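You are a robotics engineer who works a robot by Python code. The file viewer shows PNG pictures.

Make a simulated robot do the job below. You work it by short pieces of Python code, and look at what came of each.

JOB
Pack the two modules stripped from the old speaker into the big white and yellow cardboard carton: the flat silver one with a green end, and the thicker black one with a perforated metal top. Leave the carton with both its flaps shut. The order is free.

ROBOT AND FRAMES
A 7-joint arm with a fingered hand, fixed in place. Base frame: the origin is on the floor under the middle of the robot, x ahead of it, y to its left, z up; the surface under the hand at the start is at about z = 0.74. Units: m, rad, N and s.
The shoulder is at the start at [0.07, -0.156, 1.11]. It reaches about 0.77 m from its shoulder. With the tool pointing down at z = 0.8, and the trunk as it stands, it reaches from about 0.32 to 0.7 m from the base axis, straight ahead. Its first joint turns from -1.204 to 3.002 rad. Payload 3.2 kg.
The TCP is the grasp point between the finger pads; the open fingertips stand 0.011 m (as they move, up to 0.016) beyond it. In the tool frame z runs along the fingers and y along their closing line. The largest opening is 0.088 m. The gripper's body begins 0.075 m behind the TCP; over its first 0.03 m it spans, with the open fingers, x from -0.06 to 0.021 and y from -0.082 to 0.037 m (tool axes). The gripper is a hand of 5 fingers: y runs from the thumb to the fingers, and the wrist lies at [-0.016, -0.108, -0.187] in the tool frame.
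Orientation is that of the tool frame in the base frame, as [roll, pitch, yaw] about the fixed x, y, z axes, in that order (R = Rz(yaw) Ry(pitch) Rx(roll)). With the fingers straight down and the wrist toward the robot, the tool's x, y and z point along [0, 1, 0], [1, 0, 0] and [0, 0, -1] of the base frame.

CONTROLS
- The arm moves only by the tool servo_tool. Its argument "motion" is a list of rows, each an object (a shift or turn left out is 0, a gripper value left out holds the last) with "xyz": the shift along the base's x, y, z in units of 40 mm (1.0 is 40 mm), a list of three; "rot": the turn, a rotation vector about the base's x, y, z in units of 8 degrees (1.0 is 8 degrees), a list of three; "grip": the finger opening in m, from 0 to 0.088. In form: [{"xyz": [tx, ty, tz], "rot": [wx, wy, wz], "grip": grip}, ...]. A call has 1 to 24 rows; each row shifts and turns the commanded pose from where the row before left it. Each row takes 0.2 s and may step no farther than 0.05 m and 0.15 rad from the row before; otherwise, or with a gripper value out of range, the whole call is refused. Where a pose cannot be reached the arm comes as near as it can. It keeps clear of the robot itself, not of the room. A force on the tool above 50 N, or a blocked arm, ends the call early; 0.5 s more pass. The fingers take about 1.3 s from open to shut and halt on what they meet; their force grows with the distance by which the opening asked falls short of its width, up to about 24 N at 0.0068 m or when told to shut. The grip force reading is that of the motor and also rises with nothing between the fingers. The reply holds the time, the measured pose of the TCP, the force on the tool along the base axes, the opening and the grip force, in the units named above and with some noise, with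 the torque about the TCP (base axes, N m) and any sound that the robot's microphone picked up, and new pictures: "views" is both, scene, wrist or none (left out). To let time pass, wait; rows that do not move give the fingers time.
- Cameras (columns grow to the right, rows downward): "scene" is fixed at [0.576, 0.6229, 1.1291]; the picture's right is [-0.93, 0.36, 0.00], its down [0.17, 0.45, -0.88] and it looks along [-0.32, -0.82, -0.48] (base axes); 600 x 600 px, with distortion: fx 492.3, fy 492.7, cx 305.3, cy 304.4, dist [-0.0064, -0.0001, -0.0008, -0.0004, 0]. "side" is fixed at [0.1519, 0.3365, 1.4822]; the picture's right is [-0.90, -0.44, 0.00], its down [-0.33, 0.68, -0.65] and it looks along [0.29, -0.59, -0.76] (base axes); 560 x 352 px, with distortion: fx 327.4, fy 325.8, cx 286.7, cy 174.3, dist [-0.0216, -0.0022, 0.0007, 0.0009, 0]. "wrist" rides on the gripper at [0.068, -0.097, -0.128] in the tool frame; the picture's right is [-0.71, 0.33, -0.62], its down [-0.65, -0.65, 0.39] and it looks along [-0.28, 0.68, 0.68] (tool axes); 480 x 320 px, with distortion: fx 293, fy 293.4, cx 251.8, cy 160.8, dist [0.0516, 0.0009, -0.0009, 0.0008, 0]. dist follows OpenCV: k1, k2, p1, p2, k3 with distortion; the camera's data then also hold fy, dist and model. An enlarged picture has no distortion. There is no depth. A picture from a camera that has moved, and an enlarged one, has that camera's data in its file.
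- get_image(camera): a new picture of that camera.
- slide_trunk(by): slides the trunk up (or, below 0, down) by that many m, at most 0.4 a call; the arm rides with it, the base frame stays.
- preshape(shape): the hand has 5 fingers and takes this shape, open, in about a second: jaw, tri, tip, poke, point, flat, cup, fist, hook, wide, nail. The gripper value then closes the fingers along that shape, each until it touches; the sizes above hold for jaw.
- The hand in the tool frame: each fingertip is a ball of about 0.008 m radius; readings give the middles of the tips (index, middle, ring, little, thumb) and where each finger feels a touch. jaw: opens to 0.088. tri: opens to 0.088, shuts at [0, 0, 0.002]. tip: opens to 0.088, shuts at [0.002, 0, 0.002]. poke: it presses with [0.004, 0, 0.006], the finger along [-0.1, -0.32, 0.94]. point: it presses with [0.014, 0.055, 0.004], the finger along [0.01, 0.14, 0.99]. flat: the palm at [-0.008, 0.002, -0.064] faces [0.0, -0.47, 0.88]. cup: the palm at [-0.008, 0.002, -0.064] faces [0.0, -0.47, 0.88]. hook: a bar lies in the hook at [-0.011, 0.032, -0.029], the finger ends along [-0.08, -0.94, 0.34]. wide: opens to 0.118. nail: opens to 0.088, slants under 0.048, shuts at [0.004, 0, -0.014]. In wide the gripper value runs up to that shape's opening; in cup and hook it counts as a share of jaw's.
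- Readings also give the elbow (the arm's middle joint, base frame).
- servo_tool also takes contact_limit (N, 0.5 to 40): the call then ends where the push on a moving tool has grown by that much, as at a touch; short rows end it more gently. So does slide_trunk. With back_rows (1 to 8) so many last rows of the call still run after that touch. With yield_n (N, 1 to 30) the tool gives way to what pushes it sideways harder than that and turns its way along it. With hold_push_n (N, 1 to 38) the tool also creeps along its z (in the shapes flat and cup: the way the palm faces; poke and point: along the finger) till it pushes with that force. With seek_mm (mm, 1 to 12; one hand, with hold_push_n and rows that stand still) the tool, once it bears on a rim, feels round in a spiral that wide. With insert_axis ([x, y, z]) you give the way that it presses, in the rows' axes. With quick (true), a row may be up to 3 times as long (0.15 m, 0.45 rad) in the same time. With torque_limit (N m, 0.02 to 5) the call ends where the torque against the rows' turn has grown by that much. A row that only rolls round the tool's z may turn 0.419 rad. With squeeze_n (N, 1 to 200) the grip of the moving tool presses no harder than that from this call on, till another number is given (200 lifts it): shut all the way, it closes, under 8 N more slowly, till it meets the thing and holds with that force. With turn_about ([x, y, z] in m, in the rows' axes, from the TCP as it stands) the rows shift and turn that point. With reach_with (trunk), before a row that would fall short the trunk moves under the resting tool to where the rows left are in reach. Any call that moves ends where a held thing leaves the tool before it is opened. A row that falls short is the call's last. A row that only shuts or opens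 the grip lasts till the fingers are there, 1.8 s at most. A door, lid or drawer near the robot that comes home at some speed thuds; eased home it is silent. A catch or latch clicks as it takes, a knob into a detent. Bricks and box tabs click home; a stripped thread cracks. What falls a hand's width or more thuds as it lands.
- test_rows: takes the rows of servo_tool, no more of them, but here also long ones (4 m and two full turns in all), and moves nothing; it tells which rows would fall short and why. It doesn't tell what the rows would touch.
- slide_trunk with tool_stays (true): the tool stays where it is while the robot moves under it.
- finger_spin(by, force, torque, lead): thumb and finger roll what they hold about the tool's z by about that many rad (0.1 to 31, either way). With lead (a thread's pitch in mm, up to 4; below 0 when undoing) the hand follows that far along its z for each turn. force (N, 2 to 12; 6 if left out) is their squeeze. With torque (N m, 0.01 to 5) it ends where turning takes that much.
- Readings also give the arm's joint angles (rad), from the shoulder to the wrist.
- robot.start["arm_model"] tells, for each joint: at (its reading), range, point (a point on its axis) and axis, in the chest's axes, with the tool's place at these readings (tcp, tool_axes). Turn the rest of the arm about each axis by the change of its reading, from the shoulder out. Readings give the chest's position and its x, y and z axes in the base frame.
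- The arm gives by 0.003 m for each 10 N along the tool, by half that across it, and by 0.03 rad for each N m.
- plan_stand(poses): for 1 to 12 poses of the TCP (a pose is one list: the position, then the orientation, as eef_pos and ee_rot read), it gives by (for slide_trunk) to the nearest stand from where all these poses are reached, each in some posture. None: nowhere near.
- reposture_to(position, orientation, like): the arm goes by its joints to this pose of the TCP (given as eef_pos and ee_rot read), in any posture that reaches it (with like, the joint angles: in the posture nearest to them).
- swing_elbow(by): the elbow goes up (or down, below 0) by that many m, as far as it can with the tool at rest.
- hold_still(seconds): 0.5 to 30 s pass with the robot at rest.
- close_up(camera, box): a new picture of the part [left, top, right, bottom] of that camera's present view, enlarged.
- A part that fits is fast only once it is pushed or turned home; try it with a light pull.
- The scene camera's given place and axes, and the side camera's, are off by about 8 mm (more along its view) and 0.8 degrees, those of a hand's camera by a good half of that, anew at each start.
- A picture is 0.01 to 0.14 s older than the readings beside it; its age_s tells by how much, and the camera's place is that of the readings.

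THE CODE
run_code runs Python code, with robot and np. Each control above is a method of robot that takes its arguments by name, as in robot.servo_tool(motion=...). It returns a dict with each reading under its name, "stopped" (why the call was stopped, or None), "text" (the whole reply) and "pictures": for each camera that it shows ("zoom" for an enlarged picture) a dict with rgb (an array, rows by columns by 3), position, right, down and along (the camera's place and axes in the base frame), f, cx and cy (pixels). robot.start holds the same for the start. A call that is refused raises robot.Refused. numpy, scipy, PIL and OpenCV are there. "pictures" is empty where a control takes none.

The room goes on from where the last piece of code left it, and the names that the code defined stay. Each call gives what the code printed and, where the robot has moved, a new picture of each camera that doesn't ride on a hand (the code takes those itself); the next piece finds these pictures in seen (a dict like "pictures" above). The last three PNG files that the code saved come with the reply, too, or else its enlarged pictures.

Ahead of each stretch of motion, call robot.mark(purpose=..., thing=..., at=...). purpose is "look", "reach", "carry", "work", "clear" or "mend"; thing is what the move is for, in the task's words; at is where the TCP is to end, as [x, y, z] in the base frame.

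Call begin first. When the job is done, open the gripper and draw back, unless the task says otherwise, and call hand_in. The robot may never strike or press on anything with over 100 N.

Request:
begin()

```text
The code runs in /workdir/runs/start0.
clock: 0.0
eef_pos: [0.2628, -0.3697, 1.0214]
ee_rot: [-3.141, 0.0, 1.572]
wrist_force: [-0.8, 0.8, 0.0]
ft_torque: [0.02, 0.0, -0.03]
gripper_width: 0.0878
gripper_force: 0.0
shape: jaw
fingertips: [[0.0081, 0.0507, -0.0015], [-0.0093, 0.0518, 0.0032], [-0.0274, 0.0506, -0.0012], [-0.046, 0.0469, -0.02], [-0.0003, -0.0521, 0.0019]]
joint angles: [2.47, -0.328, -1.552, 2.374, -1.782, 1.442, 1.112]
elbow: [0.2212, -0.1031, 1.3005]
trunk travel left (down, up): [-0.736, 0.104]
chest position: [0.0013, -0.0019, 1.1111]
chest axes: [[1.0, -0.0002, -0.0001], [0.0002, 1.0, 0.0013], [0.0001, -0.0013, 1.0]]
at 0 s; pictures: scene, side
```

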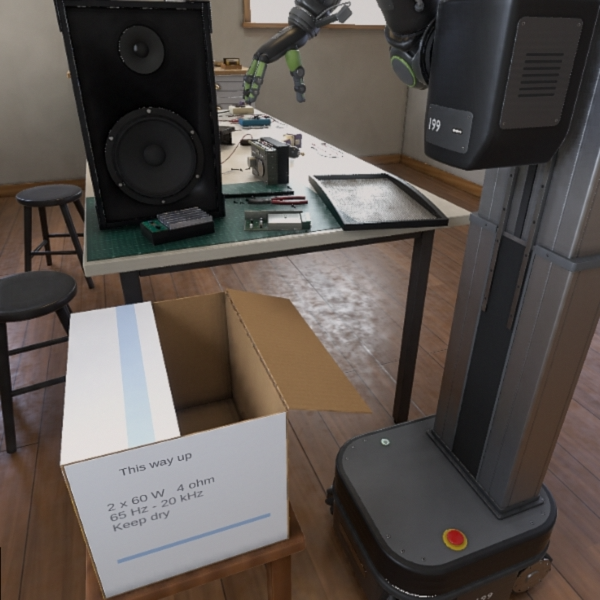

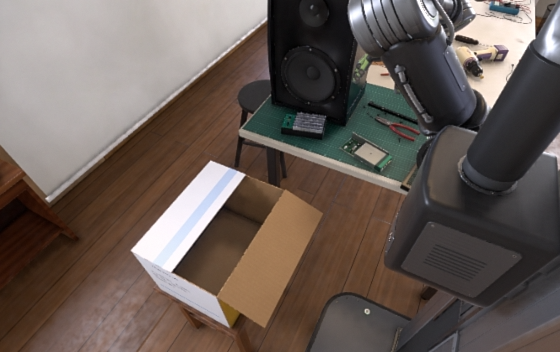

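```python
import numpy as np, json
from PIL import Image
print(robot.start.keys())
for k,v in robot.start.items():
    if k!='pictures': print(k, v)
for k,v in robot.start['pictures'].items():
    print(k,{a:(b if a!='rgb' else b.shape) for a,b in v.items()})
r=robot.close_up(camera='scene', box=[120,170,330,270])
print(r['text']); print({a:(b if a!='rgb' else b.shape) for a,b in r['pictures']['zoom'].items()})
r2=robot.close_up(camera='side', box=[260,90,420,190])
r3=robot.get_image(camera='wrist')
Image.fromarray(r['pictures']['zoom']['rgb']).save('a.png')
Image.fromarray(r2['pictures']['zoom']['rgb']).save('b.png')
print(r3['pictures'].keys())
Image.fromarray(r3['pictures']['wrist']['rgb']).save('c.png')
```

```text
dict_keys(['stopped', 'text', 'clock', 'eef_pos', 'ee_rot', 'wrist_force', 'ft_torque', 'gripper_width', 'gripper_force', 'shape', 'fingertips', 'joint angles', 'elbow', 'trunk travel left (down, up)', 'chest position', 'chest axes', 'pictures', 'arm_model'])
stopped None
text clock: 0.0
eef_pos: [0.2628, -0.3697, 1.0214]
ee_rot: [-3.141, 0.0, 1.572]
wrist_force: [-0.8, 0.8, 0.0]
ft_torque: [0.02, 0.0, -0.03]
gripper_width: 0.0878
gripper_force: 0.0
shape: jaw
fingertips: [[0.0081, 0.0507, -0.0015], [-0.0093, 0.0518, 0.0032], [-0.0274, 0.0506, -0.0012], [-0.046, 0.0469, -0.02], [-0.0003, -0.0521, 0.0019]]
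joint angles: [2.47, -0.328, -1.552, 2.374, -1.782, 1.442, 1.112]
elbow: [0.2212, -0.1031, 1.3005]
trunk travel left (down, up): [-0.736, 0.104]
chest position: [0.0013, -0.0019, 1.1111]
chest axes: [[1.0, -0.0002, -0.0001], [0.0002, 1.0, 0.0013], [0.0001, -0.0013, 1.0]]
clock 0.0
eef_pos [0.2628, -0.3697, 1.0214]
ee_rot [-3.141, 0.0, 1.572]
wrist_force [-0.8, 0.8, 0.0]
ft_torque [0.02, 0.0, -0.03]
gripper_width 0.0878
gripper_force 0.0
shape jaw
fingertips [[0.0081, 0.0507, -0.0015], [-0.0093, 0.0518, 0.0032], [-0.0274, 0.0506, -0.0012], [-0.046, 0.0469, -0.02], [-0.0003, -0.0521, 0.0019]]
joint angles [2.47, -0.328, -1.552, 2.374, -1.782, 1.442, 1.112]
elbow [0.2212, -0.1031, 1.3005]
trunk travel left (down, up) [-0.736, 0.104]
chest position [0.0013, -0.0019, 1.1111]
chest axes [[1.0, -0.0002, -0.0001], [0.0002, 1.0, 0.0013], [0.0001, -0.0013, 1.0]]
arm_model {'at': [2.46912, -0.32795, -1.55073, 2.37295, -1.7825, 1.44234, 1.11247], 'range': [[-1.15192, 2.96706], [-0.40143, 2.56563], [-2.56563, 2.56563], [0.03491, 2.51327], [-2.86234, 2.86234], [-2.00713, 2.00713], [-3.00197, 3.00197]], 'point': [[0.0698, -0.0887, 0.0004], [0.0698, -0.1543, 0.0005], [0.1138, -0.1302, 0.0556], [0.2225, -0.1006, 0.1912], [0.2119, -0.1996, 0.1752], [0.1556, -0.3827, 0.1001], [0.1887, -0.3827, 0.0562]], 'axis': [[0.0, -1.0, 0.0013], [0.7823, -0.0008, -0.6229], [0.5897, 0.323, 0.7402], [0.7781, 0.0182, -0.6278], [-0.2736, -0.8899, -0.3649], [0.7162, -0.4417, 0.5403], [0.6017, -0.0014, -0.7987]], 'slides': [False, False, False, False, False, False, False], 'tcp': [0.2633, -0.3668, -0.0867], 'tool_axes': [[0.0002, 1.0, -0.0016], [1.0, -0.0002, -0.0001], [-0.0001, -0.0016, -1.0]]}
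scene {'position': array([0.576 , 0.6229, 1.1291]), 'right': array([-0.9318,  0.3628,  0.    ]), 'down': array([ 0.1735,  0.4455, -0.8783]), 'along': array([-0.3187, -0.8185, -0.4781]), 'f': 492.3, 'cx': 305.3, 'cy': 304.4, 'fy': 492.7, 'dist': array([-0.0064, -0.0001, -0.0008, -0.0004,  0.    ]), 'model': 'radial', 'age_s': 0.087, 'rgb': (600, 600, 3)}
wrist {'position': array([ 0.1665, -0.3027,  1.1489]), 'right': array([ 0.3313, -0.7093,  0.6222]), 'down': array([-0.6543, -0.6478, -0.3901]), 'along': array([ 0.6798, -0.2779, -0.6787]), 'f': 293.0, 'cx': 251.8, 'cy': 160.8, 'fy': 293.4, 'dist': array([ 0.0516,  0.0009, -0.0009,  0.0008,  0.    ]), 'model': 'radial', 'age_s': 0.084, 'rgb': (320, 480, 3)}
side {'position': array([0.1519, 0.3365, 1.4822]), 'right': array([-0.8966, -0.4428,  0.    ]), 'down': array([-0.3347,  0.6777, -0.6547]), 'along': array([ 0.2899, -0.587 , -0.7559]), 'f': 327.4, 'cx': 286.7, 'cy': 174.3, 'fy': 325.8, 'dist': array([-0.0216, -0.0022,  0.0007,  0.0009,  0.    ]), 'model': 'radial', 'age_s': 0.108, 'rgb': (352, 560, 3)}
2.86 times; it has an f, cx and cy of its own
{'position': array([0.576 , 0.6229, 1.1291]), 'right': array([-0.9318,  0.3628,  0.    ]), 'down': array([ 0.1735,  0.4455, -0.8783]), 'along': array([-0.3187, -0.8185, -0.4781]), 'f': 1406.0, 'cx': 529.4, 'cy': 540.6, 'age_s': 0.087, 'rgb': (600, 600, 3)}
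dict_keys(['wrist'])
at 0 s; pictures: a.png, b.png, c.png
```

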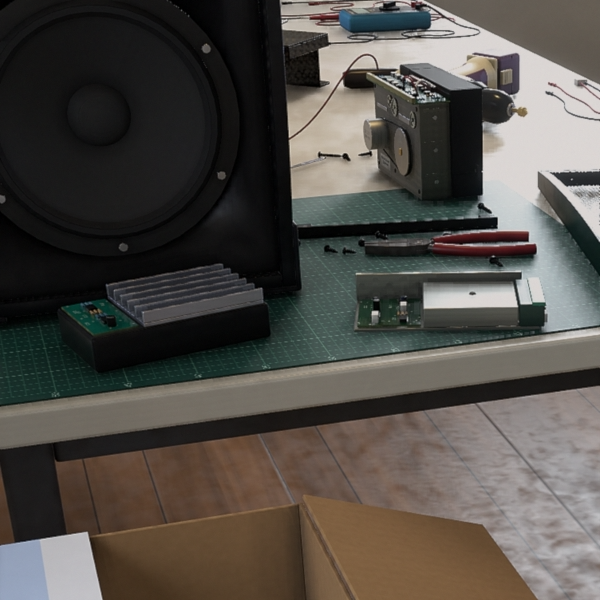

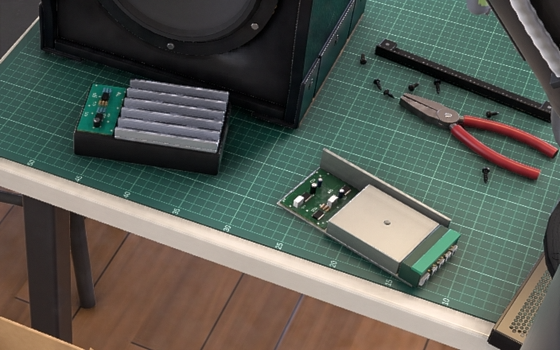

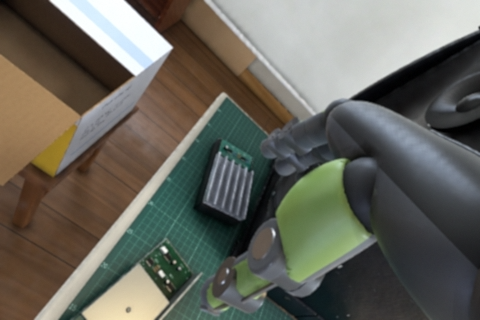

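```python
def zoom(cam, box, name):
    r=robot.close_up(camera=cam, box=box)
    p=r['pictures']['zoom']
    Image.fromarray(p['rgb']).save(name)
    print(name, r['text'], p['f'],p['cx'],p['cy'],p['rgb'].shape)
    return p
z1=zoom('scene',[200,70,320,190],'a.png')
z2=zoom('scene',[125,175,225,275],'b.png')
z3=zoom('side',[420,0,560,88],'c.png')
```

```text
a.png 5.00 times; it has an f, cx and cy of its own 2459.8 526.2 1170.8 (600, 600, 3)
b.png 5.99 times; it has an f, cx and cy of its own 2950.6 1081.2 775.3 (600, 600, 3)
c.png 3.79 times; it has an f, cx and cy of its own 1239.4 -503.1 680.0 (350, 560, 3)
at 0 s; pictures: a.png, b.png, c.png
```

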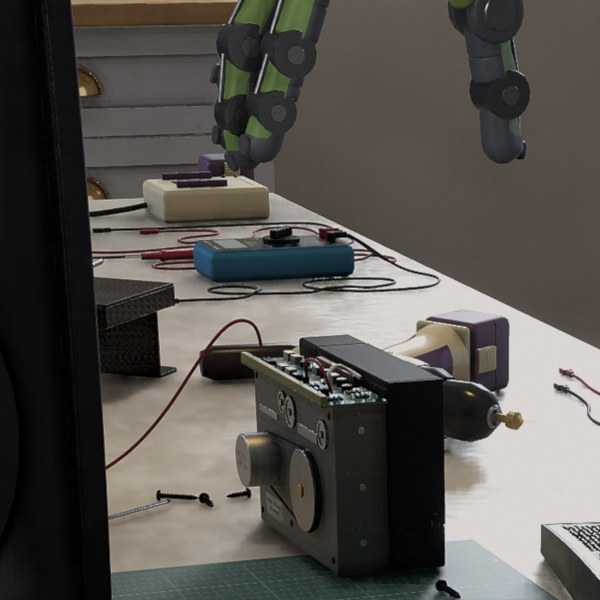

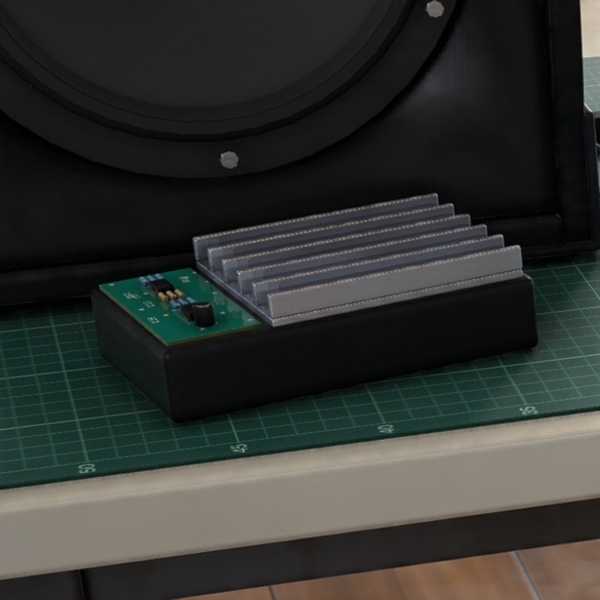

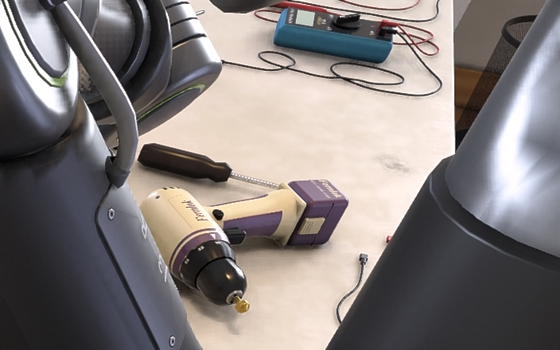

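```python
zc1=zoom('scene',[50,270,380,600],'a.png')
zc2=zoom('side',[110,150,350,352],'b.png')
zc3=zoom('scene',[130,270,310,450],'c.png')
```

```text
a.png 1.81 times; it has an f, cx and cy of its own 891.1 464.0 62.2 (600, 600, 3)
b.png 1.70 times; it has an f, cx and cy of its own 557.1 378.4 41.9 (350, 560, 3)
c.png 3.33 times; it has an f, cx and cy of its own 1638.8 584.2 114.6 (600, 600, 3)
at 0 s; pictures: a.png, b.png, c.png
```

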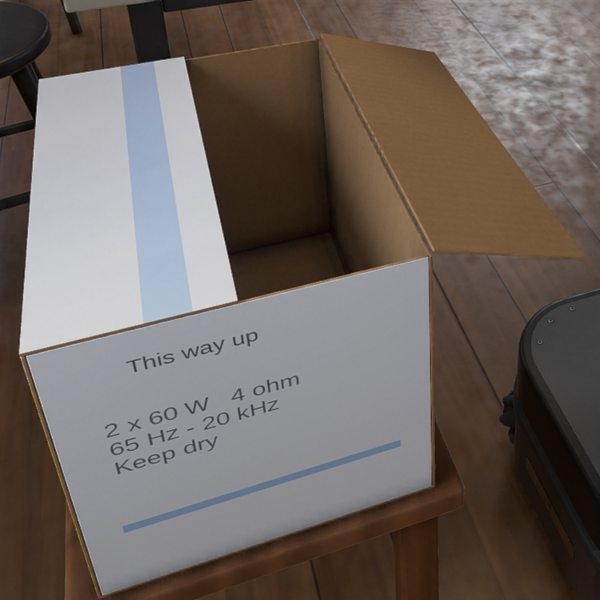

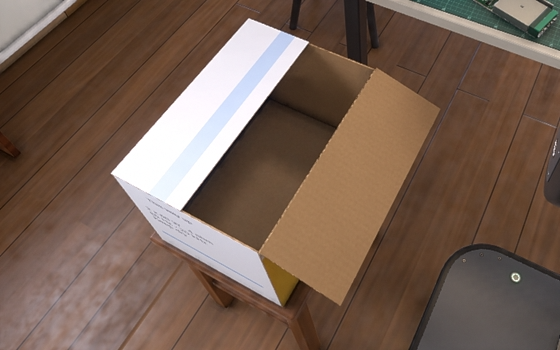

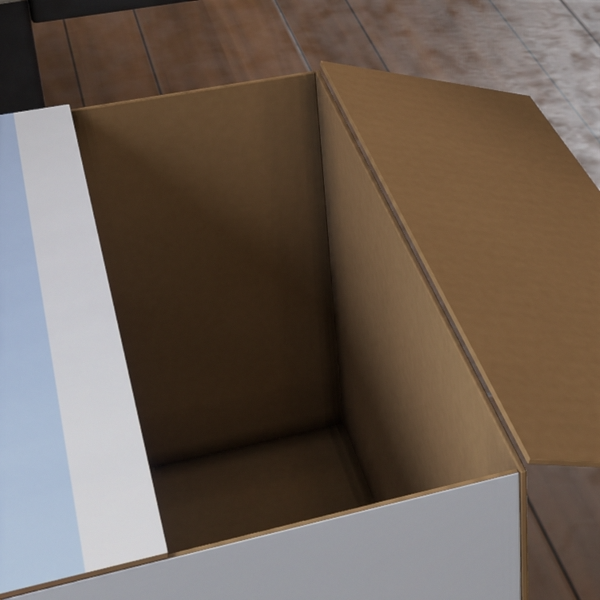

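```python
import cv2
def ray(p,uv):
    fy=p.get('fy',p['f'])
    if 'dist' in p:
        K=np.array([[p['f'],0,p['cx']],[0,fy,p['cy']],[0,0,1]])
        x,y=cv2.undistortPoints(np.array([[uv]],float),K,np.array(p['dist']))[0,0]
    else:
        x,y=(uv[0]-p['cx'])/p['f'],(uv[1]-p['cy'])/fy
    d=p['along']+x*p['right']+y*p['down']
    return np.array(p['position']), d/np.linalg.norm(d)
def tri(*obs):
    A=np.zeros((3,3));b=np.zeros(3);R=[]
    for p,uv in obs:
        o,d=ray(p,uv);M=np.eye(3)-np.outer(d,d);A+=M;b+=M@o;R.append((o,M))
    x=np.linalg.solve(A,b)
    return x,[round(float(np.linalg.norm(M@(x-o))),4) for o,M in R]
def onz(p,uv,z):
    o,d=ray(p,uv);return o+d*(z-o[2])/d[2]
def proj(p,X):
    X=np.atleast_2d(X)-p['position']
    x=X@p['right']/(X@p['along']);y=X@p['down']/(X@p['along'])
    if 'dist' in p:
        k1,k2,p1,p2,k3=p['dist'];r2=x*x+y*y;s=1+k1*r2+k2*r2**2
        x,y=x*s+2*p1*x*y+p2*(r2+2*x*x),y*s+p1*(r2+2*y*y)+2*p2*x*y
    return np.stack([x*p['f']+p['cx'],y*p.get('fy',p['f'])+p['cy']],1)
np.set_printoptions(precision=4,suppress=True)
pts={'+x+y':((20,354),(111,173)),'+x-y':((39,79),(248,18)),'-x-y':((319,39),(374,69)),'-x+y':((430,257),(259,253)),
'flap-y':((435,52),(440,109)),'flap+y':((584,258),(341,305)),'cl-y':((185,57),(308,41)),'cl+y':((237,301),(181,210)),
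'bot-x+y':((435,487),(282,306))}
for k,(a,b) in pts.items(): print(k,*tri((zc1,a),(zc2,b)))
W0=robot.start['pictures']['wrist']; S0=robot.start['pictures']['scene']; D0=robot.start['pictures']['side']
zw=zoom('wrist',[0,0,240,240],'a.png')
zw2=zoom('wrist',[60,120,300,320],'b.png')
zs=zoom('scene',[230,175,330,275],'c.png')
```

```text
+x+y [0.6889 0.157  0.7145] [0.0037, 0.0037]
+x-y [ 0.6863 -0.1979  0.7192] [0.0039, 0.0039]
-x-y [ 0.4216 -0.1972  0.7129] [0.0048, 0.0048]
-x+y [0.4234 0.157  0.7073] [0.0032, 0.0032]
flap-y [ 0.2945 -0.1978  0.6725] [0.0042, 0.0042]
flap+y [0.2971 0.1567 0.6659] [0.0027, 0.0027]
cl-y [ 0.5553 -0.1984  0.7177] [0.0053, 0.0053]
cl+y [0.558  0.1562 0.7116] [0.0034, 0.0034]
bot-x+y [0.4243 0.1574 0.458 ] [0.0035, 0.0035]
a.png 1.35 times; it has an f, cx and cy of its own 395.9 331.2 213.3 (320, 480, 3)
b.png 1.62 times; it has an f, cx and cy of its own 475.3 353.3 65.8 (320, 480, 3)
c.png 6.00 times; it has an f, cx and cy of its own 2953.0 451.7 775.7 (600, 600, 3)
at 0 s; pictures: a.png, b.png, c.png
```

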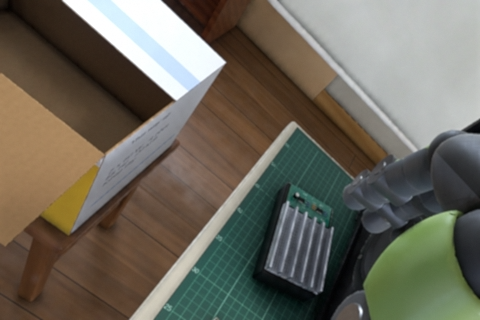

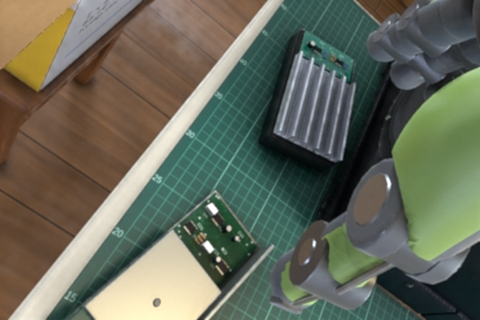

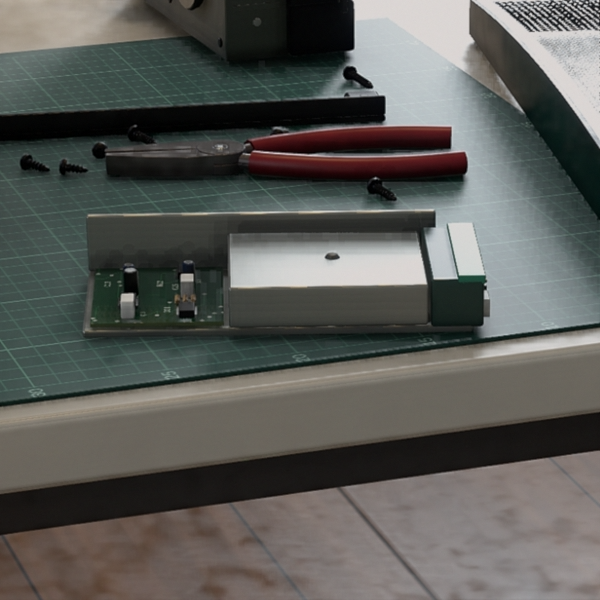

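```python
from scipy.spatial.transform import Rotation as Rot
from PIL import ImageDraw
AM=robot.start['arm_model']
q0=np.array(AM['at']);P0=np.array(AM['point']);A0=np.array(AM['axis']);A0/=np.linalg.norm(A0,axis=1)[:,None]
T0=np.array(AM['tcp']);R0=np.array(AM['tool_axes']).T
RNG=np.array(AM['range'])
CH0=np.array(robot.start['chest position'])
def fk(q,chest=CH0):
    R=np.eye(3);t=np.zeros(3);pts=[];axs=[]
    for i in range(7):
        p=R@P0[i]+t;a=R@A0[i];pts.append(p+chest);axs.append(a)
        Ri=Rot.from_rotvec(a*(q[i]-q0[i])).as_matrix()
        R=Ri@R;t=Ri@(t-p)+p
    return np.array(pts),np.array(axs),R@T0+t+chest,R@R0
pts,axs,tcp,Rt=fk(q0);print(pts,tcp)
def overlay(p,X,name,lines=(),scale=1):
    im=Image.fromarray(p['rgb'])
    if scale!=1: im=im.resize((im.width*scale,im.height*scale),Image.LANCZOS)
    d=ImageDraw.Draw(im);uv=(proj(p,np.array(X))+0.5)*scale-0.5
    for i,(u,v) in enumerate(uv):
        d.ellipse([u-2,v-2,u+2,v+2],fill='red');d.text((u+4,v),str(i),fill='yellow')
    for a,b in lines: d.line([tuple(uv[a]),tuple(uv[b])],fill='red')
    im.save(name)
X=list(pts)+[tcp,W0['position']]+[tcp+Rt@np.array(f) for f in robot.start['fingertips']]
za=zoom('scene',[230,0,460,130],'a.png');overlay(za,X,'a.png')
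zb=zoom('side',[320,0,560,150],'b.png');overlay(zb,X,'b.png')
zd=zoom('scene',[280,0,380,60],'c.png');overlay(zd,X,'c.png')
```

```text
[[ 0.0711 -0.0906  1.1115]
 [ 0.0711 -0.1562  1.1116]
 [ 0.1151 -0.1321  1.1667]
 [ 0.2238 -0.1025  1.3023]
 [ 0.2132 -0.2015  1.2863]
 [ 0.1569 -0.3846  1.2112]
 [ 0.19   -0.3846  1.1673]] [ 0.2646 -0.3687  1.0244]
a.png 2.60 times; it has an f, cx and cy of its own 1281.7 196.0 797.9 (600, 600, 3)
b.png 2.26 times; it has an f, cx and cy of its own 738.3 -73.0 405.0 (350, 560, 3)
c.png 5.99 times; it has an f, cx and cy of its own 2948.2 151.3 1835.6 (600, 600, 3)
at 0 s; pictures: a.png, b.png, c.png
```

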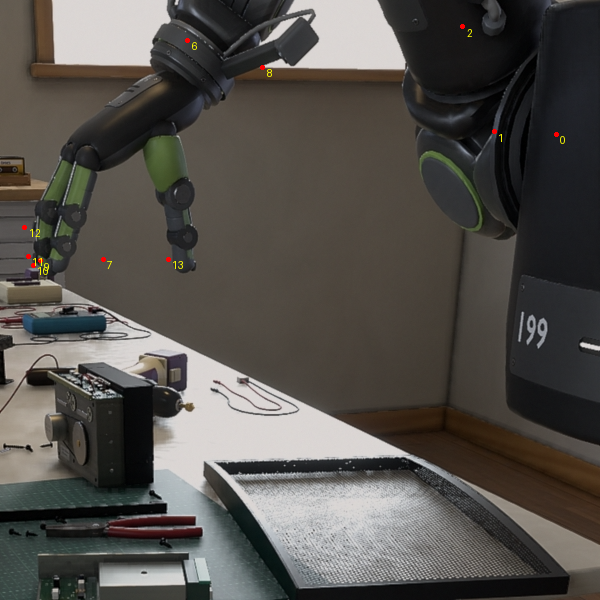

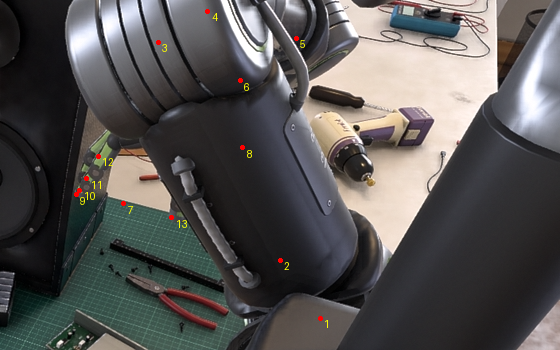

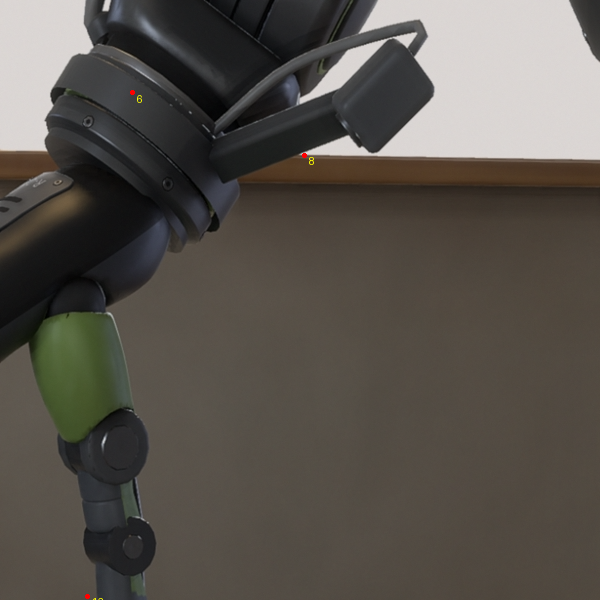

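```python
zsb=zoom('side',[275,100,355,150],'a.png')
zss=zoom('side',[325,125,405,175],'b.png')
zsf=zoom('side',[340,40,430,100],'c.png')
```

```text
a.png 6.94 times; it has an f, cx and cy of its own 2272.9 83.2 519.6 (350, 560, 3)
b.png 6.94 times; it has an f, cx and cy of its own 2272.9 -264.8 345.2 (350, 560, 3)
c.png 5.71 times; it has an f, cx and cy of its own 1868.5 -284.5 777.1 (350, 560, 3)
at 0 s; pictures: a.png, b.png, c.png
```

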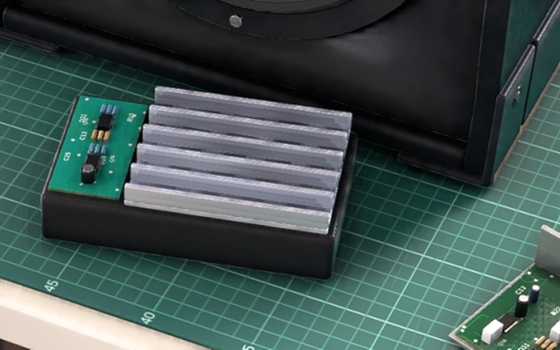

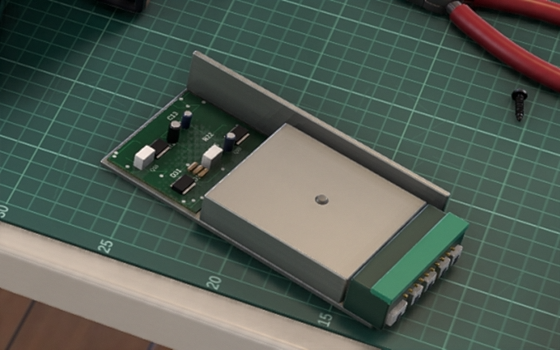

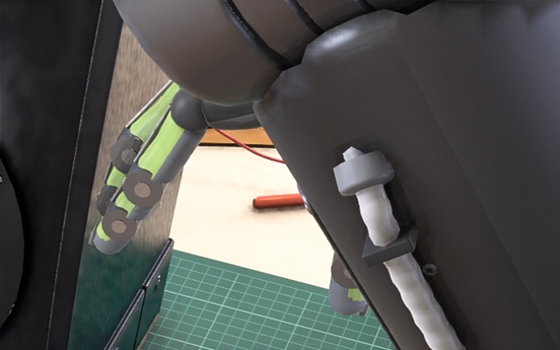

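```python
zwb=zoom('wrist',[160,125,310,225],'a.png')
zws=zoom('wrist',[70,220,220,320],'b.png')
zwc=zoom('wrist',[0,30,240,190],'c.png')
```

```text
a.png 3.21 times; it has an f, cx and cy of its own 940.4 293.4 114.5 (320, 480, 3)
b.png 3.24 times; it has an f, cx and cy of its own 949.0 579.5 -188.0 (320, 480, 3)
c.png 2.02 times; it has an f, cx and cy of its own 592.3 495.5 260.9 (320, 480, 3)
at 0 s; pictures: a.png, b.png, c.png
```

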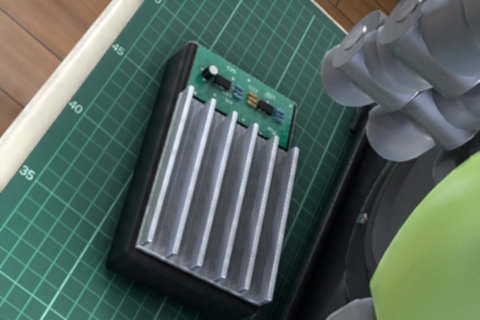

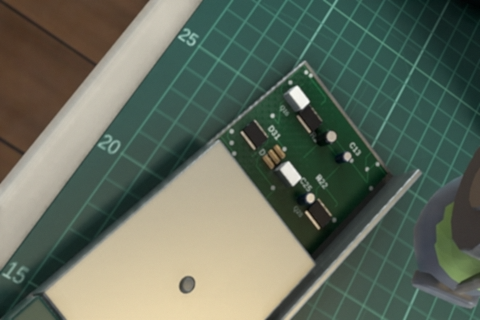

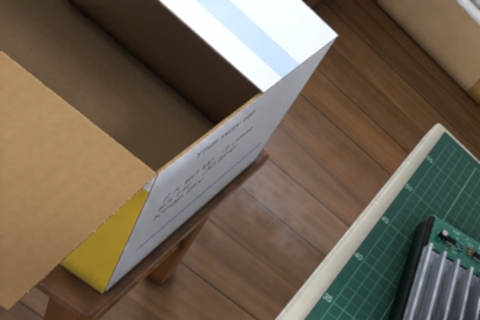

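```python
from scipy.optimize import least_squares
def nrm(p,uv):
    o,d=ray(p,uv);R=np.stack([p['right'],p['down'],p['along']],1);c=np.linalg.solve(R,d);return c[:2]/c[2]
OBS=[]
def add(name,cam,p,uv,sig=1.5): OBS.append((name,cam,p,np.array(uv,float),sig))
def add3(name,ps,uvs,sig=2):
    for cam,p,uv in zip(('scene','side','wrist'),ps,uvs):
        if uv is not None: add(name,cam,p,uv,sig)
B=(z2,zsb,zwb);S=(zs,zss,zws);C=(zc1,zc2,zwc)
for n,u in {'finF+':((269,295),(126,184),(191,87)),'finF-':((520,246),(330,213),(146,243)),'finB+':((195,237),(156,87),(296,148)),'finB-':((437,194),(352,113),(269,301)),
 'cap':((203,304),(88,169),(212,71)),'bbF+':((176,422),(44,237),None),'bbF-':((537,346),(330,279),(108,266)),'pcbF+':((166,343),(48,190),(198,45)),
 'n45':((239,449),(51,286),(118,50)),'n40':((386,428),(149,318),(76,108))}.items(): add3(n,B,u,2.5)
for n,u in {'screw':((332,256),(321,199),(187,284)),'plF+':((84,331),(101,162),(304,62)),'wall+':((88,214),(194,51),(419,171)),'wall-':((435,211),(448,194),None),
 'shF+':((230,289),(204,196),(219,141)),'shB+':((230,234),(288,124),(315,262)),'shF-':((427,284),(346,279),(46,293)),'grF':((485,275),(389,298),None),'grB':((472,223),(467,222),None),'grFb':((483,324),(378,328),None),
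 'n25':((171,375),(106,246),(188,38)),'n20':((301,358),(213,282),(109,145)),'n15':((427,343),(325,319),(15,273))}.items(): add3(n,S,u,2.5)
for n,u in {'+x+y':((20,354),(111,173),None),'+x-y':((39,79),(248,18),(337,36)),'-x-y':((319,39),(374,69),(155,177)),'-x+y':((430,257),(259,253),None),
'flap-y':((435,52),(440,109),(5,309)),'flap+y':((584,258),(341,305),None),'cl-y':((185,57),(308,41),(264,92)),'cl+y':((237,301),(181,210),None),
'bot-x+y':((435,487),(282,306),None)}.items(): add3(n,C,u,1.5)
def Rof(r): return Rot.from_euler('xyz',r['ee_rot']).as_matrix()
def tips(r): return np.array(r['eef_pos'])+np.array(r['fingertips'])@Rof(r).T
KNOWN={'idx0':tips(robot.start)[0],'th0':tips(robot.start)[4]}
add('idx0','scene',z1,(260,142),4);add('th0','scene',z1,(501,143),4);add('idx0','side',zsf,(110,238),4);add('th0','side',zsf,(345,298),4)
CAL={c:np.zeros(6) for c in('scene','side','wrist')}
def corr(p,cam,c=None):
    c=CAL[cam] if c is None else c
    R=np.stack([p['right'],p['down'],p['along']],1);U,_,V=np.linalg.svd(R);R=U@V
    q=dict(p);q['position']=np.array(p['position'])+R@c[:3];R2=R@Rot.from_rotvec(c[3:]).as_matrix()
    q['right'],q['down'],q['along']=R2.T;return q
PT={}
EXTRA=[]
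def ba(verbose=True):
    names=sorted({o[0] for o in OBS if o[0] not in KNOWN})
    x0=[np.concatenate([CAL[c] for c in('scene','side','wrist')])]
    for n in names: x0.append(tri(*[(corr(o[2],o[1]),o[3]) for o in OBS if o[0]==n])[0])
    x0=np.concatenate(x0)
    def res(x,split=False):
        cal={c:x[6*i:6*i+6] for i,c in enumerate(('scene','side','wrist'))}
        P=dict(KNOWN);P.update({n:x[18+3*i:21+3*i] for i,n in enumerate(names)})
        cache={};r=[]
        for n,cam,p,uv,s in OBS:
            if id(p) not in cache: cache[id(p)]=corr(p,cam,cal[cam])
            r.append((proj(cache[id(p)],P[n])[0]-uv)/s)
        if split: return r,cal,P
        for c in cal:
            k=0.55 if c=='wrist' else 1
            r.append(cal[c]/(k*np.array([.005,.005,.008,.009,.009,.009])))
        for f in EXTRA: r.append(np.atleast_1d(f(P)))
        return np.concatenate(r)
    s=least_squares(res,x0,loss='soft_l1',x_scale=0.01)
    r,cal,P=res(s.x,True);CAL.update(cal);PT.update(P)
    if verbose:
        print('cost',s.cost,cal)
        for o,e in zip(OBS,r):
            if np.linalg.norm(e)>1.8: print('  big',o[0],o[1],e*o[4])
EXTRA.append(lambda P:np.array([P['n45'][2]-P['n15'][2],P['n40'][2]-P['n20'][2],P['+x+y'][2]-P['+x-y'][2],P['-x+y'][2]-P['-x-y'][2],P['flap+y'][2]-P['flap-y'][2],P['bot-x+y'][0]-P['-x+y'][0],P['bot-x+y'][1]-P['-x+y'][1]])/0.001)
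ba()
for k,v in PT.items(): print(k,v)
```

```text
cost 10.68659119311242 {'scene': array([-0.0028, -0.0014, -0.0021, -0.003 , -0.0041, -0.0094]), 'side': array([-0.0017,  0.0034,  0.0017, -0.0019, -0.0015, -0.0023]), 'wrist': array([-0.0009,  0.0006, -0.0088, -0.0001, -0.0023,  0.0004])}
idx0 [ 0.3135 -0.3615  1.0229]
th0 [ 0.2107 -0.3701  1.0195]
+x+y [0.6913 0.161  0.7114]
+x-y [ 0.6922 -0.1987  0.7114]
-x+y [0.4257 0.1599 0.7066]
-x-y [ 0.425  -0.198   0.7067]
bbF+ [ 0.5306 -0.3794  0.7456]
bbF- [ 0.398  -0.4135  0.745 ]
bot-x+y [0.4255 0.16   0.4552]
cap [ 0.5151 -0.3963  0.7808]
cl+y [0.5604 0.1592 0.7093]
cl-y [ 0.5604 -0.1984  0.7115]
finB+ [ 0.5105 -0.4608  0.7843]
finB- [ 0.4185 -0.485   0.7836]
finF+ [ 0.4931 -0.3908  0.7835]
finF- [ 0.4006 -0.4139  0.7833]
flap+y [0.3001 0.1599 0.6679]
flap-y [ 0.2987 -0.1973  0.6681]
grB [ 0.173  -0.4172  0.7658]
grF [ 0.1908 -0.358   0.7661]
grFb [ 0.1914 -0.3579  0.7469]
n15 [ 0.214  -0.3561  0.7431]
n20 [ 0.2638 -0.3553  0.7435]
n25 [ 0.3136 -0.3549  0.7435]
n40 [ 0.4629 -0.3538  0.7437]
n45 [ 0.513  -0.3529  0.7433]
pcbF+ [ 0.5298 -0.3832  0.7729]
plF+ [ 0.3335 -0.4018  0.7463]
screw [ 0.2345 -0.4054  0.7631]
shB+ [ 0.2631 -0.4452  0.7628]
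shF+ [ 0.2813 -0.386   0.7618]
shF- [ 0.2109 -0.3654  0.7622]
wall+ [ 0.3143 -0.4651  0.7701]
wall- [ 0.1847 -0.427   0.7689]
at 0 s; pictures: none, as the robot has not moved
```

```python
cs=lambda p:corr(p,'scene');cd=lambda p:corr(p,'side');cw=lambda p:corr(p,'wrist')
ZM=0.7435
print('black back +x top', tri((cs(z2),(92,290)),(cd(zsb),(76,96))))
print('pcb back +x', tri((cs(z2),(99,285)),(cd(zsb),(80,96)),(cw(zwb),(296,104))))
print('black back +x bottom', onz(cs(z2),(101,357),ZM+.001))
print('black front bottoms', onz(cs(z2),(176,423),ZM),onz(cs(z2),(538,347),ZM))
print('speaker corner', onz(cd(zsb),(487,186),ZM), onz(cs(r['pictures']['zoom']),(301,290),ZM))
print('speaker edge', onz(cd(zsb),(400,162),ZM),onz(cd(zsb),(57,54),ZM), onz(cs(z2),(0,308),ZM+.003), onz(cs(z2),(540,257),ZM))
zsp=zoom('side',[255,0,395,135],'a.png')
zsp2=zoom('scene',[40,0,280,240],'b.png')
# top-down rectified view of the mat
def rect(p,z,xr,yr,s=0.0005):
    xs=np.arange(xr[1],xr[0],-s);ys=np.arange(yr[0],yr[1],s)
    XX,YY=np.meshgrid(xs,ys);uv=proj(p,np.stack([XX.ravel(),YY.ravel(),np.full(XX.size,z)],1)).astype(np.float32)
    return cv2.remap(p['rgb'],uv[:,0].reshape(XX.shape),uv[:,1].reshape(XX.shape),cv2.INTER_LINEAR)
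Image.fromarray(rect(cd(r2['pictures']['zoom']),ZM,(0.1,0.65),(-0.62,-0.3),0.0007)).save('c.png')
```

```text
black back +x top (array([ 0.5492, -0.4513,  0.7719]), [0.0, 0.0])
pcb back +x (array([ 0.547 , -0.4522,  0.7731]), [0.0005, 0.001, 0.0011])
black back +x bottom [ 0.5496 -0.4567  0.7445]
black front bottoms [ 0.5305 -0.3842  0.7435] [ 0.3972 -0.4155  0.7435]
speaker corner [ 0.3541 -0.5106  0.7435] [ 0.3503 -0.5171  0.7435]
speaker edge [ 0.3987 -0.5084  0.7435] [ 0.5892 -0.5093  0.7435] [ 0.5813 -0.5179  0.7465] [ 0.3756 -0.5163  0.7435]
a.png 2.55 times; it has an f, cx and cy of its own 834.2 181.7 450.5 (350, 560, 3)
b.png 2.49 times; it has an f, cx and cy of its own 1227.4 662.9 760.0 (600, 600, 3)
at 0 s; pictures: a.png, b.png, c.png
```

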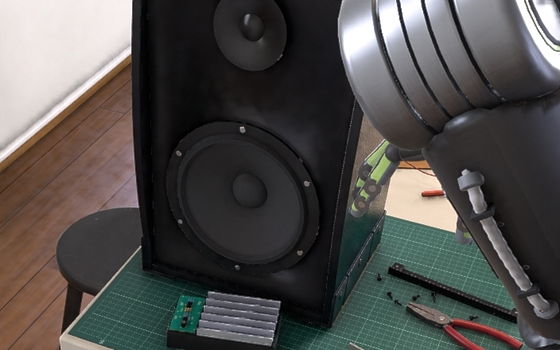

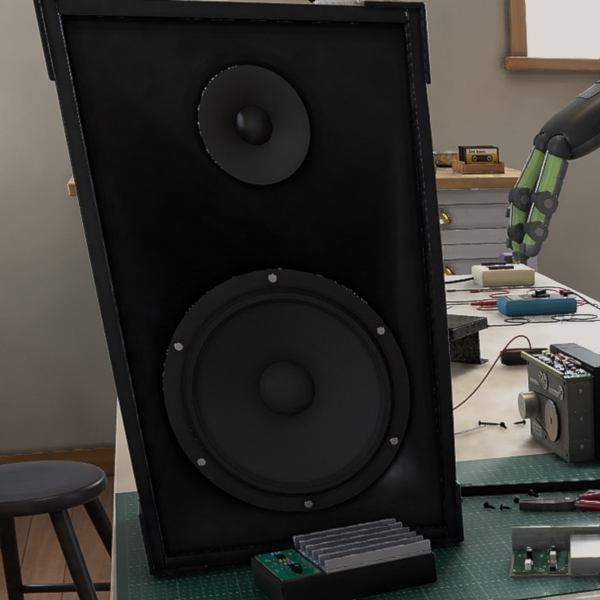

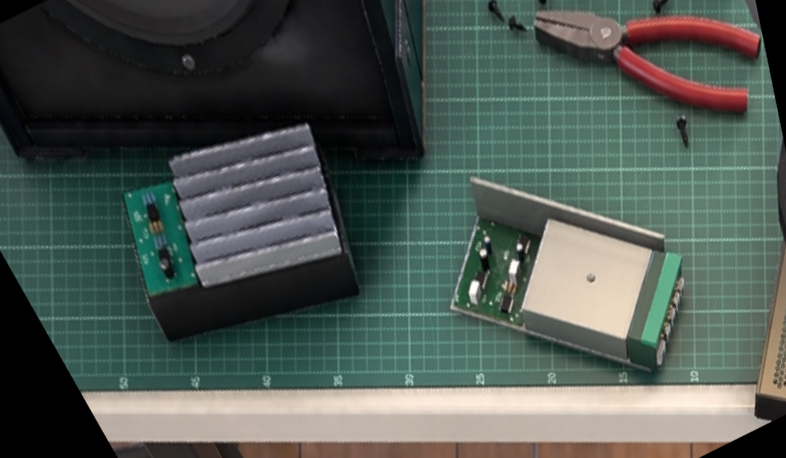

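```python
from scipy.spatial.transform import Slerp
from scipy.interpolate import CubicSpline, PchipInterpolator
RD=np.array([[0,1,0],[1,0,0],[0,0,-1.]]).T
def ori(yaw=0,pitch=0,roll=0):
    # yaw: heading of tool y from +X (deg); pitch: fingers lean toward tool +y; roll: about tool y
    return Rot.from_euler('z',yaw,degrees=True).as_matrix()@Rot.from_euler('y',-pitch,degrees=True).as_matrix()@RD@Rot.from_euler('y',roll,degrees=True).as_matrix()
def eul(R): return list(Rot.from_matrix(R).as_euler('xyz'))
ST=robot.start
def cur(): return np.array(ST['eef_pos']),Rof(ST)
def rows_from(poses,start=None,grips=None):
    p,R=cur() if start is None else start;rows=[]
    for i,(p2,R2) in enumerate(poses):
        row={'xyz':[float(v) for v in (np.array(p2)-p)/0.04],'rot':[float(v) for v in np.degrees(Rot.from_matrix(R2@R.T).as_rotvec())/8]}
        if grips is not None and grips[i] is not None: row['grip']=float(grips[i])
        rows.append(row);p,R=np.array(p2),R2
    return rows
def path(ways,step=0.04,astep=0.12,start=None,ease=True,n=None):
    # smooth curve through waypoints [(p,R),...] from the present pose
    p,R=cur() if start is None else start
    P=np.array([p]+[np.array(w[0],float) for w in ways]);Rs=Rot.from_matrix([R]+[w[1] for w in ways])
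    d=np.maximum(np.linalg.norm(np.diff(P,axis=0),axis=1)/step,(Rs[1:]*Rs[:-1].inv()).magnitude()/astep)+1e-6
    s=np.r_[0,np.cumsum(d)];f=PchipInterpolator(s,P) if len(P)>2 else (lambda t:P[0]+np.outer(t/s[-1],P[1]-P[0]))
    sl=Slerp(s,Rs);tt=np.linspace(0,s[-1],600);PP=f(tt);RR=sl(tt)
    L=np.r_[0,np.cumsum(np.maximum(np.linalg.norm(np.diff(PP,axis=0),axis=1)/step,(RR[1:]*RR[:-1].inv()).magnitude()/astep))]
    if n is None: n=int(np.ceil(L[-1]))+(1 if ease else 0)
    w=np.ones(n)
    if ease and n>=3: w[0]=0.55;w[-1]=0.45
    t=np.interp(np.cumsum(w)/w.sum()*L[-1],L,tt);t=np.clip(t,0,s[-1])
    return [(a,b) for a,b in zip(f(t),sl(t).as_matrix())]
def show(r):
    print({k:r[k] for k in ('stopped','clock','eef_pos','ee_rot','wrist_force','gripper_width','gripper_force','joint angles','elbow','chest position') if k in r})
def go(poses,grips=None,**kw):
    global ST
    rows=rows_from(poses,grips=grips)
    for i in range(0,len(rows),24):
        ST=robot.servo_tool(motion=rows[i:i+24],**kw)
        if ST['stopped']: break
    print(ST['text']);return ST
HX,HZ=0.690,0.709
TH=np.array([0,-0.052,0.002])
def thumb_pose(x,y,z,pitch):
    R=ori(0,pitch);return np.array([x,y,z])-R@TH,R
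YF=-0.08
pre=thumb_pose(0.518,YF,0.742,40)
pa=path([((0.40,-0.20,0.93),ori(0,22)),pre])
print(len(pa),pre[0]);print(robot.test_rows(motion=rows_from(pa))['text'])
arc=[thumb_pose(0.572,YF,0.677,40)]+[thumb_pose(HX-0.11*np.cos(a),YF,HZ+0.11*np.sin(a),40-25*a/1.57) for a in np.radians([0,20,40,60,80,95])]
print(robot.test_rows(motion=rows_from([pre]+arc))['text'])
```

```text
14 [ 0.5565 -0.08    0.777 ]
would fall short: row 2, 3, 4, 5, 6, 7, 8, 9, 10, 11, 12, 13 (row 2: joint 1, 4 at its end (1 is at the shoulder); short by 0.01 m and 0.017 rad; another posture of the arm reaches the last pose; with reach_with the robot looks for a place from which the rows are in reach)
fingertips at the last pose, as now bent (base frame): [[0.595, -0.07, 0.811], [0.599, -0.089, 0.809], [0.595, -0.107, 0.812], [0.58, -0.125, 0.824], [0.519, -0.079, 0.743]]
would fall short: row 1, 2, 3, 4 (row 1: joint 4 at its end (1 is at the shoulder); short by 0.42 m and 0.611 rad; another posture of the arm reaches the last pose; with reach_with the robot looks for a place from which the rows are in reach)
fingertips at the last pose, as now bent (base frame): [[0.799, -0.07, 0.847], [0.802, -0.089, 0.843], [0.8, -0.107, 0.847], [0.791, -0.125, 0.865], [0.7, -0.079, 0.82]]
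at 0 s; pictures: scene, side
```

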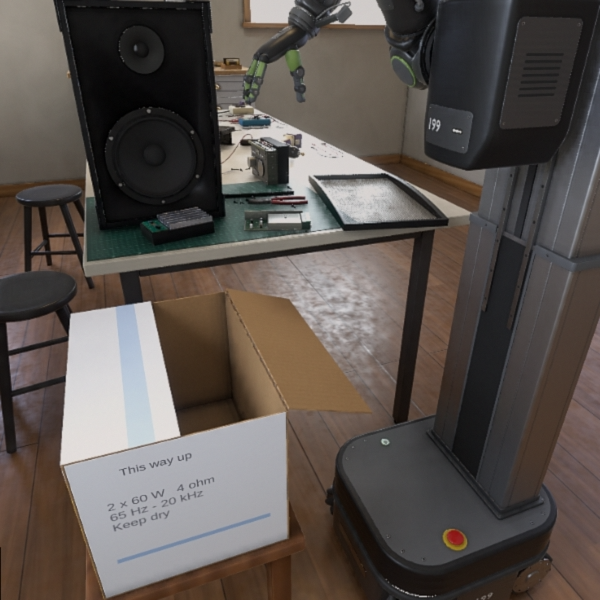

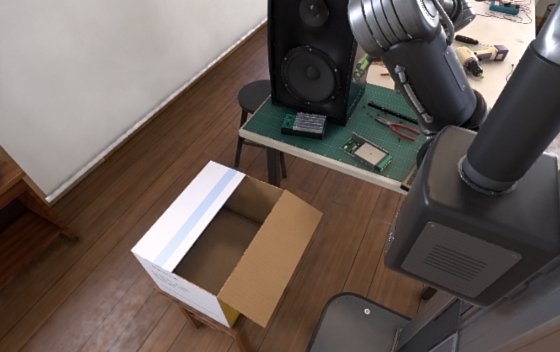

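```python
WR=np.array([-0.016,-0.108,-0.187])
def ik(p,R,q,chest=CH0,it=30,null=None):
    q=np.array(q,float)
    for _ in range(it):
        pts,axs,t,Rt=fk(q,chest)
        e=np.r_[p-t,0.3*Rot.from_matrix(R@Rt.T).as_rotvec()]
        J=np.vstack([np.cross(axs,t-pts).T,0.3*axs.T])
        dq=J.T@np.linalg.solve(J@J.T+1e-5*np.eye(6),e)
        if null is not None: dq+=(np.eye(7)-np.linalg.pinv(J)@J)@null(q)
        m=np.abs(dq).max()
        if m>0.2: dq*=0.2/m
        q=np.clip(q+dq,RNG[:,0],RNG[:,1])
        if null is None and np.linalg.norm(e)<1e-5: break
    return q,np.linalg.norm(e)
def sim(poses,q=None,chest=None,every=1):
    q=np.array(ST['joint angles']) if q is None else q
    chest=np.array(ST['chest position']) if chest is None else chest
    for i,(p,R) in enumerate(poses):
        q,e=ik(p,R,q,chest);pts=fk(q,chest)[0]
        if i%every==0 or i==len(poses)-1: print(i,np.round(p,3),'q',np.round(q,2),'el',np.round(pts[3],3),'wr',np.round(pts[5],3),'err %.4f'%e)
    return q
for mid in [[((0.44,-0.32,0.97),ori(0,8)),((0.53,-0.18,0.87),ori(0,27))],[((0.42,-0.33,0.93),ori(0,5)),((0.52,-0.19,0.85),ori(0,25))]]:
    pa=path(mid+[pre]);print(len(pa));qq=sim(pa)
    print(robot.test_rows(motion=rows_from(pa+arc))['text'] if len(pa+arc)<=24 else robot.test_rows(motion=rows_from(pa))['text'])
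```

```text
15
0 [ 0.283 -0.369  1.018] q [ 2.45 -0.33 -1.49  2.36 -1.72  1.42  1.13] el [ 0.228 -0.101  1.299] wr [ 0.173 -0.385  1.204] err 0.0000
1 [ 0.32  -0.364  1.012] q [ 2.42 -0.36 -1.39  2.33 -1.61  1.38  1.19] el [ 0.234 -0.093  1.291] wr [ 0.206 -0.38   1.194] err 0.0000
2 [ 0.356 -0.356  1.003] q [ 2.39 -0.4  -1.3   2.3  -1.5   1.33  1.25] el [ 0.24  -0.085  1.282] wr [ 0.237 -0.372  1.183] err 0.0000
3 [ 0.391 -0.344  0.992] q [ 2.43 -0.4  -1.16  2.27 -1.42  1.22  1.28] el [ 0.236 -0.083  1.285] wr [ 0.266 -0.361  1.167] err 0.0022
4 [ 0.423 -0.33   0.979] q [ 2.46 -0.4  -1.02  2.24 -1.34  1.11  1.28] el [ 0.233 -0.081  1.287] wr [ 0.293 -0.346  1.151] err 0.0006
5 [ 0.452 -0.311  0.963] q [ 2.46 -0.4  -0.9   2.23 -1.19  1.03  1.23] el [ 0.235 -0.079  1.284] wr [ 0.314 -0.328  1.128] err 0.0001
6 [ 0.474 -0.287  0.945] q [ 2.46 -0.4  -0.76  2.24 -1.    0.97  1.12] el [ 0.236 -0.077  1.282] wr [ 0.325 -0.303  1.101] err 0.0000
7 [ 0.493 -0.26   0.927] q [ 2.45 -0.4  -0.62  2.25 -0.78  0.92  0.98] el [ 0.238 -0.074  1.279] wr [ 0.334 -0.276  1.073] err 0.0000
8 [ 0.508 -0.231  0.907] q [ 2.42 -0.4  -0.49  2.25 -0.55  0.91  0.83] el [ 0.244 -0.071  1.271] wr [ 0.341 -0.247  1.044] err 0.0000
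9 [ 0.521 -0.202  0.887] q [ 2.37 -0.4  -0.37  2.22 -0.32  0.93  0.68] el [ 0.252 -0.068  1.26 ] wr [ 0.347 -0.218  1.013] err 0.0000
10 [ 0.532 -0.173  0.865] q [ 2.29 -0.4  -0.27  2.17 -0.11  0.99  0.54] el [ 0.264 -0.066  1.243] wr [ 0.35  -0.19   0.979] err 0.0000
11 [ 0.542 -0.146  0.841] q [ 2.18 -0.4  -0.19  2.09  0.06  1.06  0.41] el [ 0.276 -0.064  1.221] wr [ 0.352 -0.162  0.944] err 0.0000
12 [ 0.55  -0.119  0.815] q [ 2.06 -0.4  -0.13  1.99  0.2   1.14  0.3 ] el [ 0.288 -0.062  1.194] wr [ 0.354 -0.135  0.907] err 0.0000
13 [ 0.555 -0.092  0.789] q [ 1.92 -0.4  -0.08  1.86  0.3   1.22  0.2 ] el [ 0.297 -0.061  1.163] wr [ 0.354 -0.108  0.868] err 0.0000
14 [ 0.557 -0.08   0.777] q [ 1.85 -0.4  -0.07  1.8   0.33  1.25  0.16] el [ 0.3   -0.061  1.148] wr [ 0.354 -0.096  0.851] err 0.0000
every row is in reach
fingertips at the last pose, as now bent (base frame): [[0.799, -0.07, 0.847], [0.802, -0.089, 0.843], [0.8, -0.107, 0.847], [0.791, -0.125, 0.865], [0.7, -0.079, 0.82]]
14
0 [ 0.282 -0.369  1.011] q [ 2.45 -0.32 -1.48  2.37 -1.71  1.41  1.11] el [ 0.23  -0.104  1.298] wr [ 0.173 -0.385  1.197] err 0.0000
1 [ 0.317 -0.365  0.992] q [ 2.41 -0.33 -1.36  2.35 -1.57  1.35  1.14] el [ 0.239 -0.101  1.289] wr [ 0.204 -0.381  1.176] err 0.0000
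2 [ 0.351 -0.357  0.973] q [ 2.37 -0.35 -1.24  2.32 -1.44  1.29  1.17] el [ 0.247 -0.096  1.279] wr [ 0.235 -0.373  1.155] err 0.0000
3 [ 0.384 -0.346  0.954] q [ 2.33 -0.37 -1.13  2.29 -1.32  1.23  1.19] el [ 0.255 -0.09   1.268] wr [ 0.264 -0.362  1.133] err 0.0000
4 [ 0.415 -0.332  0.933] q [ 2.29 -0.39 -1.03  2.25 -1.19  1.16  1.2 ] el [ 0.261 -0.084  1.257] wr [ 0.292 -0.349  1.111] err 0.0000
5 [ 0.443 -0.313  0.914] q [ 2.26 -0.4  -0.91  2.24 -1.01  1.11  1.13] el [ 0.265 -0.079  1.25 ] wr [ 0.308 -0.329  1.082] err 0.0000
6 [ 0.467 -0.285  0.898] q [ 2.29 -0.4  -0.75  2.25 -0.82  1.04  1.02] el [ 0.263 -0.077  1.252] wr [ 0.32  -0.301  1.055] err 0.0000
7 [ 0.487 -0.254  0.883] q [ 2.3  -0.4  -0.6   2.24 -0.62  0.99  0.89] el [ 0.262 -0.073  1.251] wr [ 0.329 -0.271  1.03 ] err 0.0000
8 [ 0.505 -0.222  0.868] q [ 2.29 -0.4  -0.46  2.22 -0.4   0.98  0.74] el [ 0.264 -0.07   1.246] wr [ 0.337 -0.238  1.004] err 0.0000
9 [ 0.52 -0.19  0.85] q [ 2.24 -0.4  -0.33  2.18 -0.18  1.    0.6 ] el [ 0.27  -0.067  1.234] wr [ 0.343 -0.206  0.974] err 0.0000
10 [ 0.533 -0.158  0.83 ] q [ 2.15 -0.4  -0.23  2.1   0.02  1.06  0.45] el [ 0.28  -0.065  1.215] wr [ 0.348 -0.174  0.94 ] err 0.0000
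11 [ 0.545 -0.126  0.809] q [ 2.04 -0.4  -0.15  2.    0.17  1.14  0.33] el [ 0.289 -0.063  1.191] wr [ 0.351 -0.143  0.904] err 0.0000
12 [ 0.553 -0.094  0.787] q [ 1.91 -0.4  -0.09  1.87  0.29  1.22  0.21] el [ 0.297 -0.061  1.162] wr [ 0.353 -0.111  0.868] err 0.0000
13 [ 0.557 -0.08   0.777] q [ 1.85 -0.4  -0.07  1.8   0.33  1.25  0.16] el [ 0.3   -0.061  1.148] wr [ 0.354 -0.096  0.851] err 0.0000
every row is in reach
fingertips at the last pose, as now bent (base frame): [[0.799, -0.07, 0.847], [0.802, -0.089, 0.843], [0.8, -0.107, 0.847], [0.791, -0.125, 0.865], [0.7, -0.078, 0.82]]
at 0 s; pictures: scene, side
```

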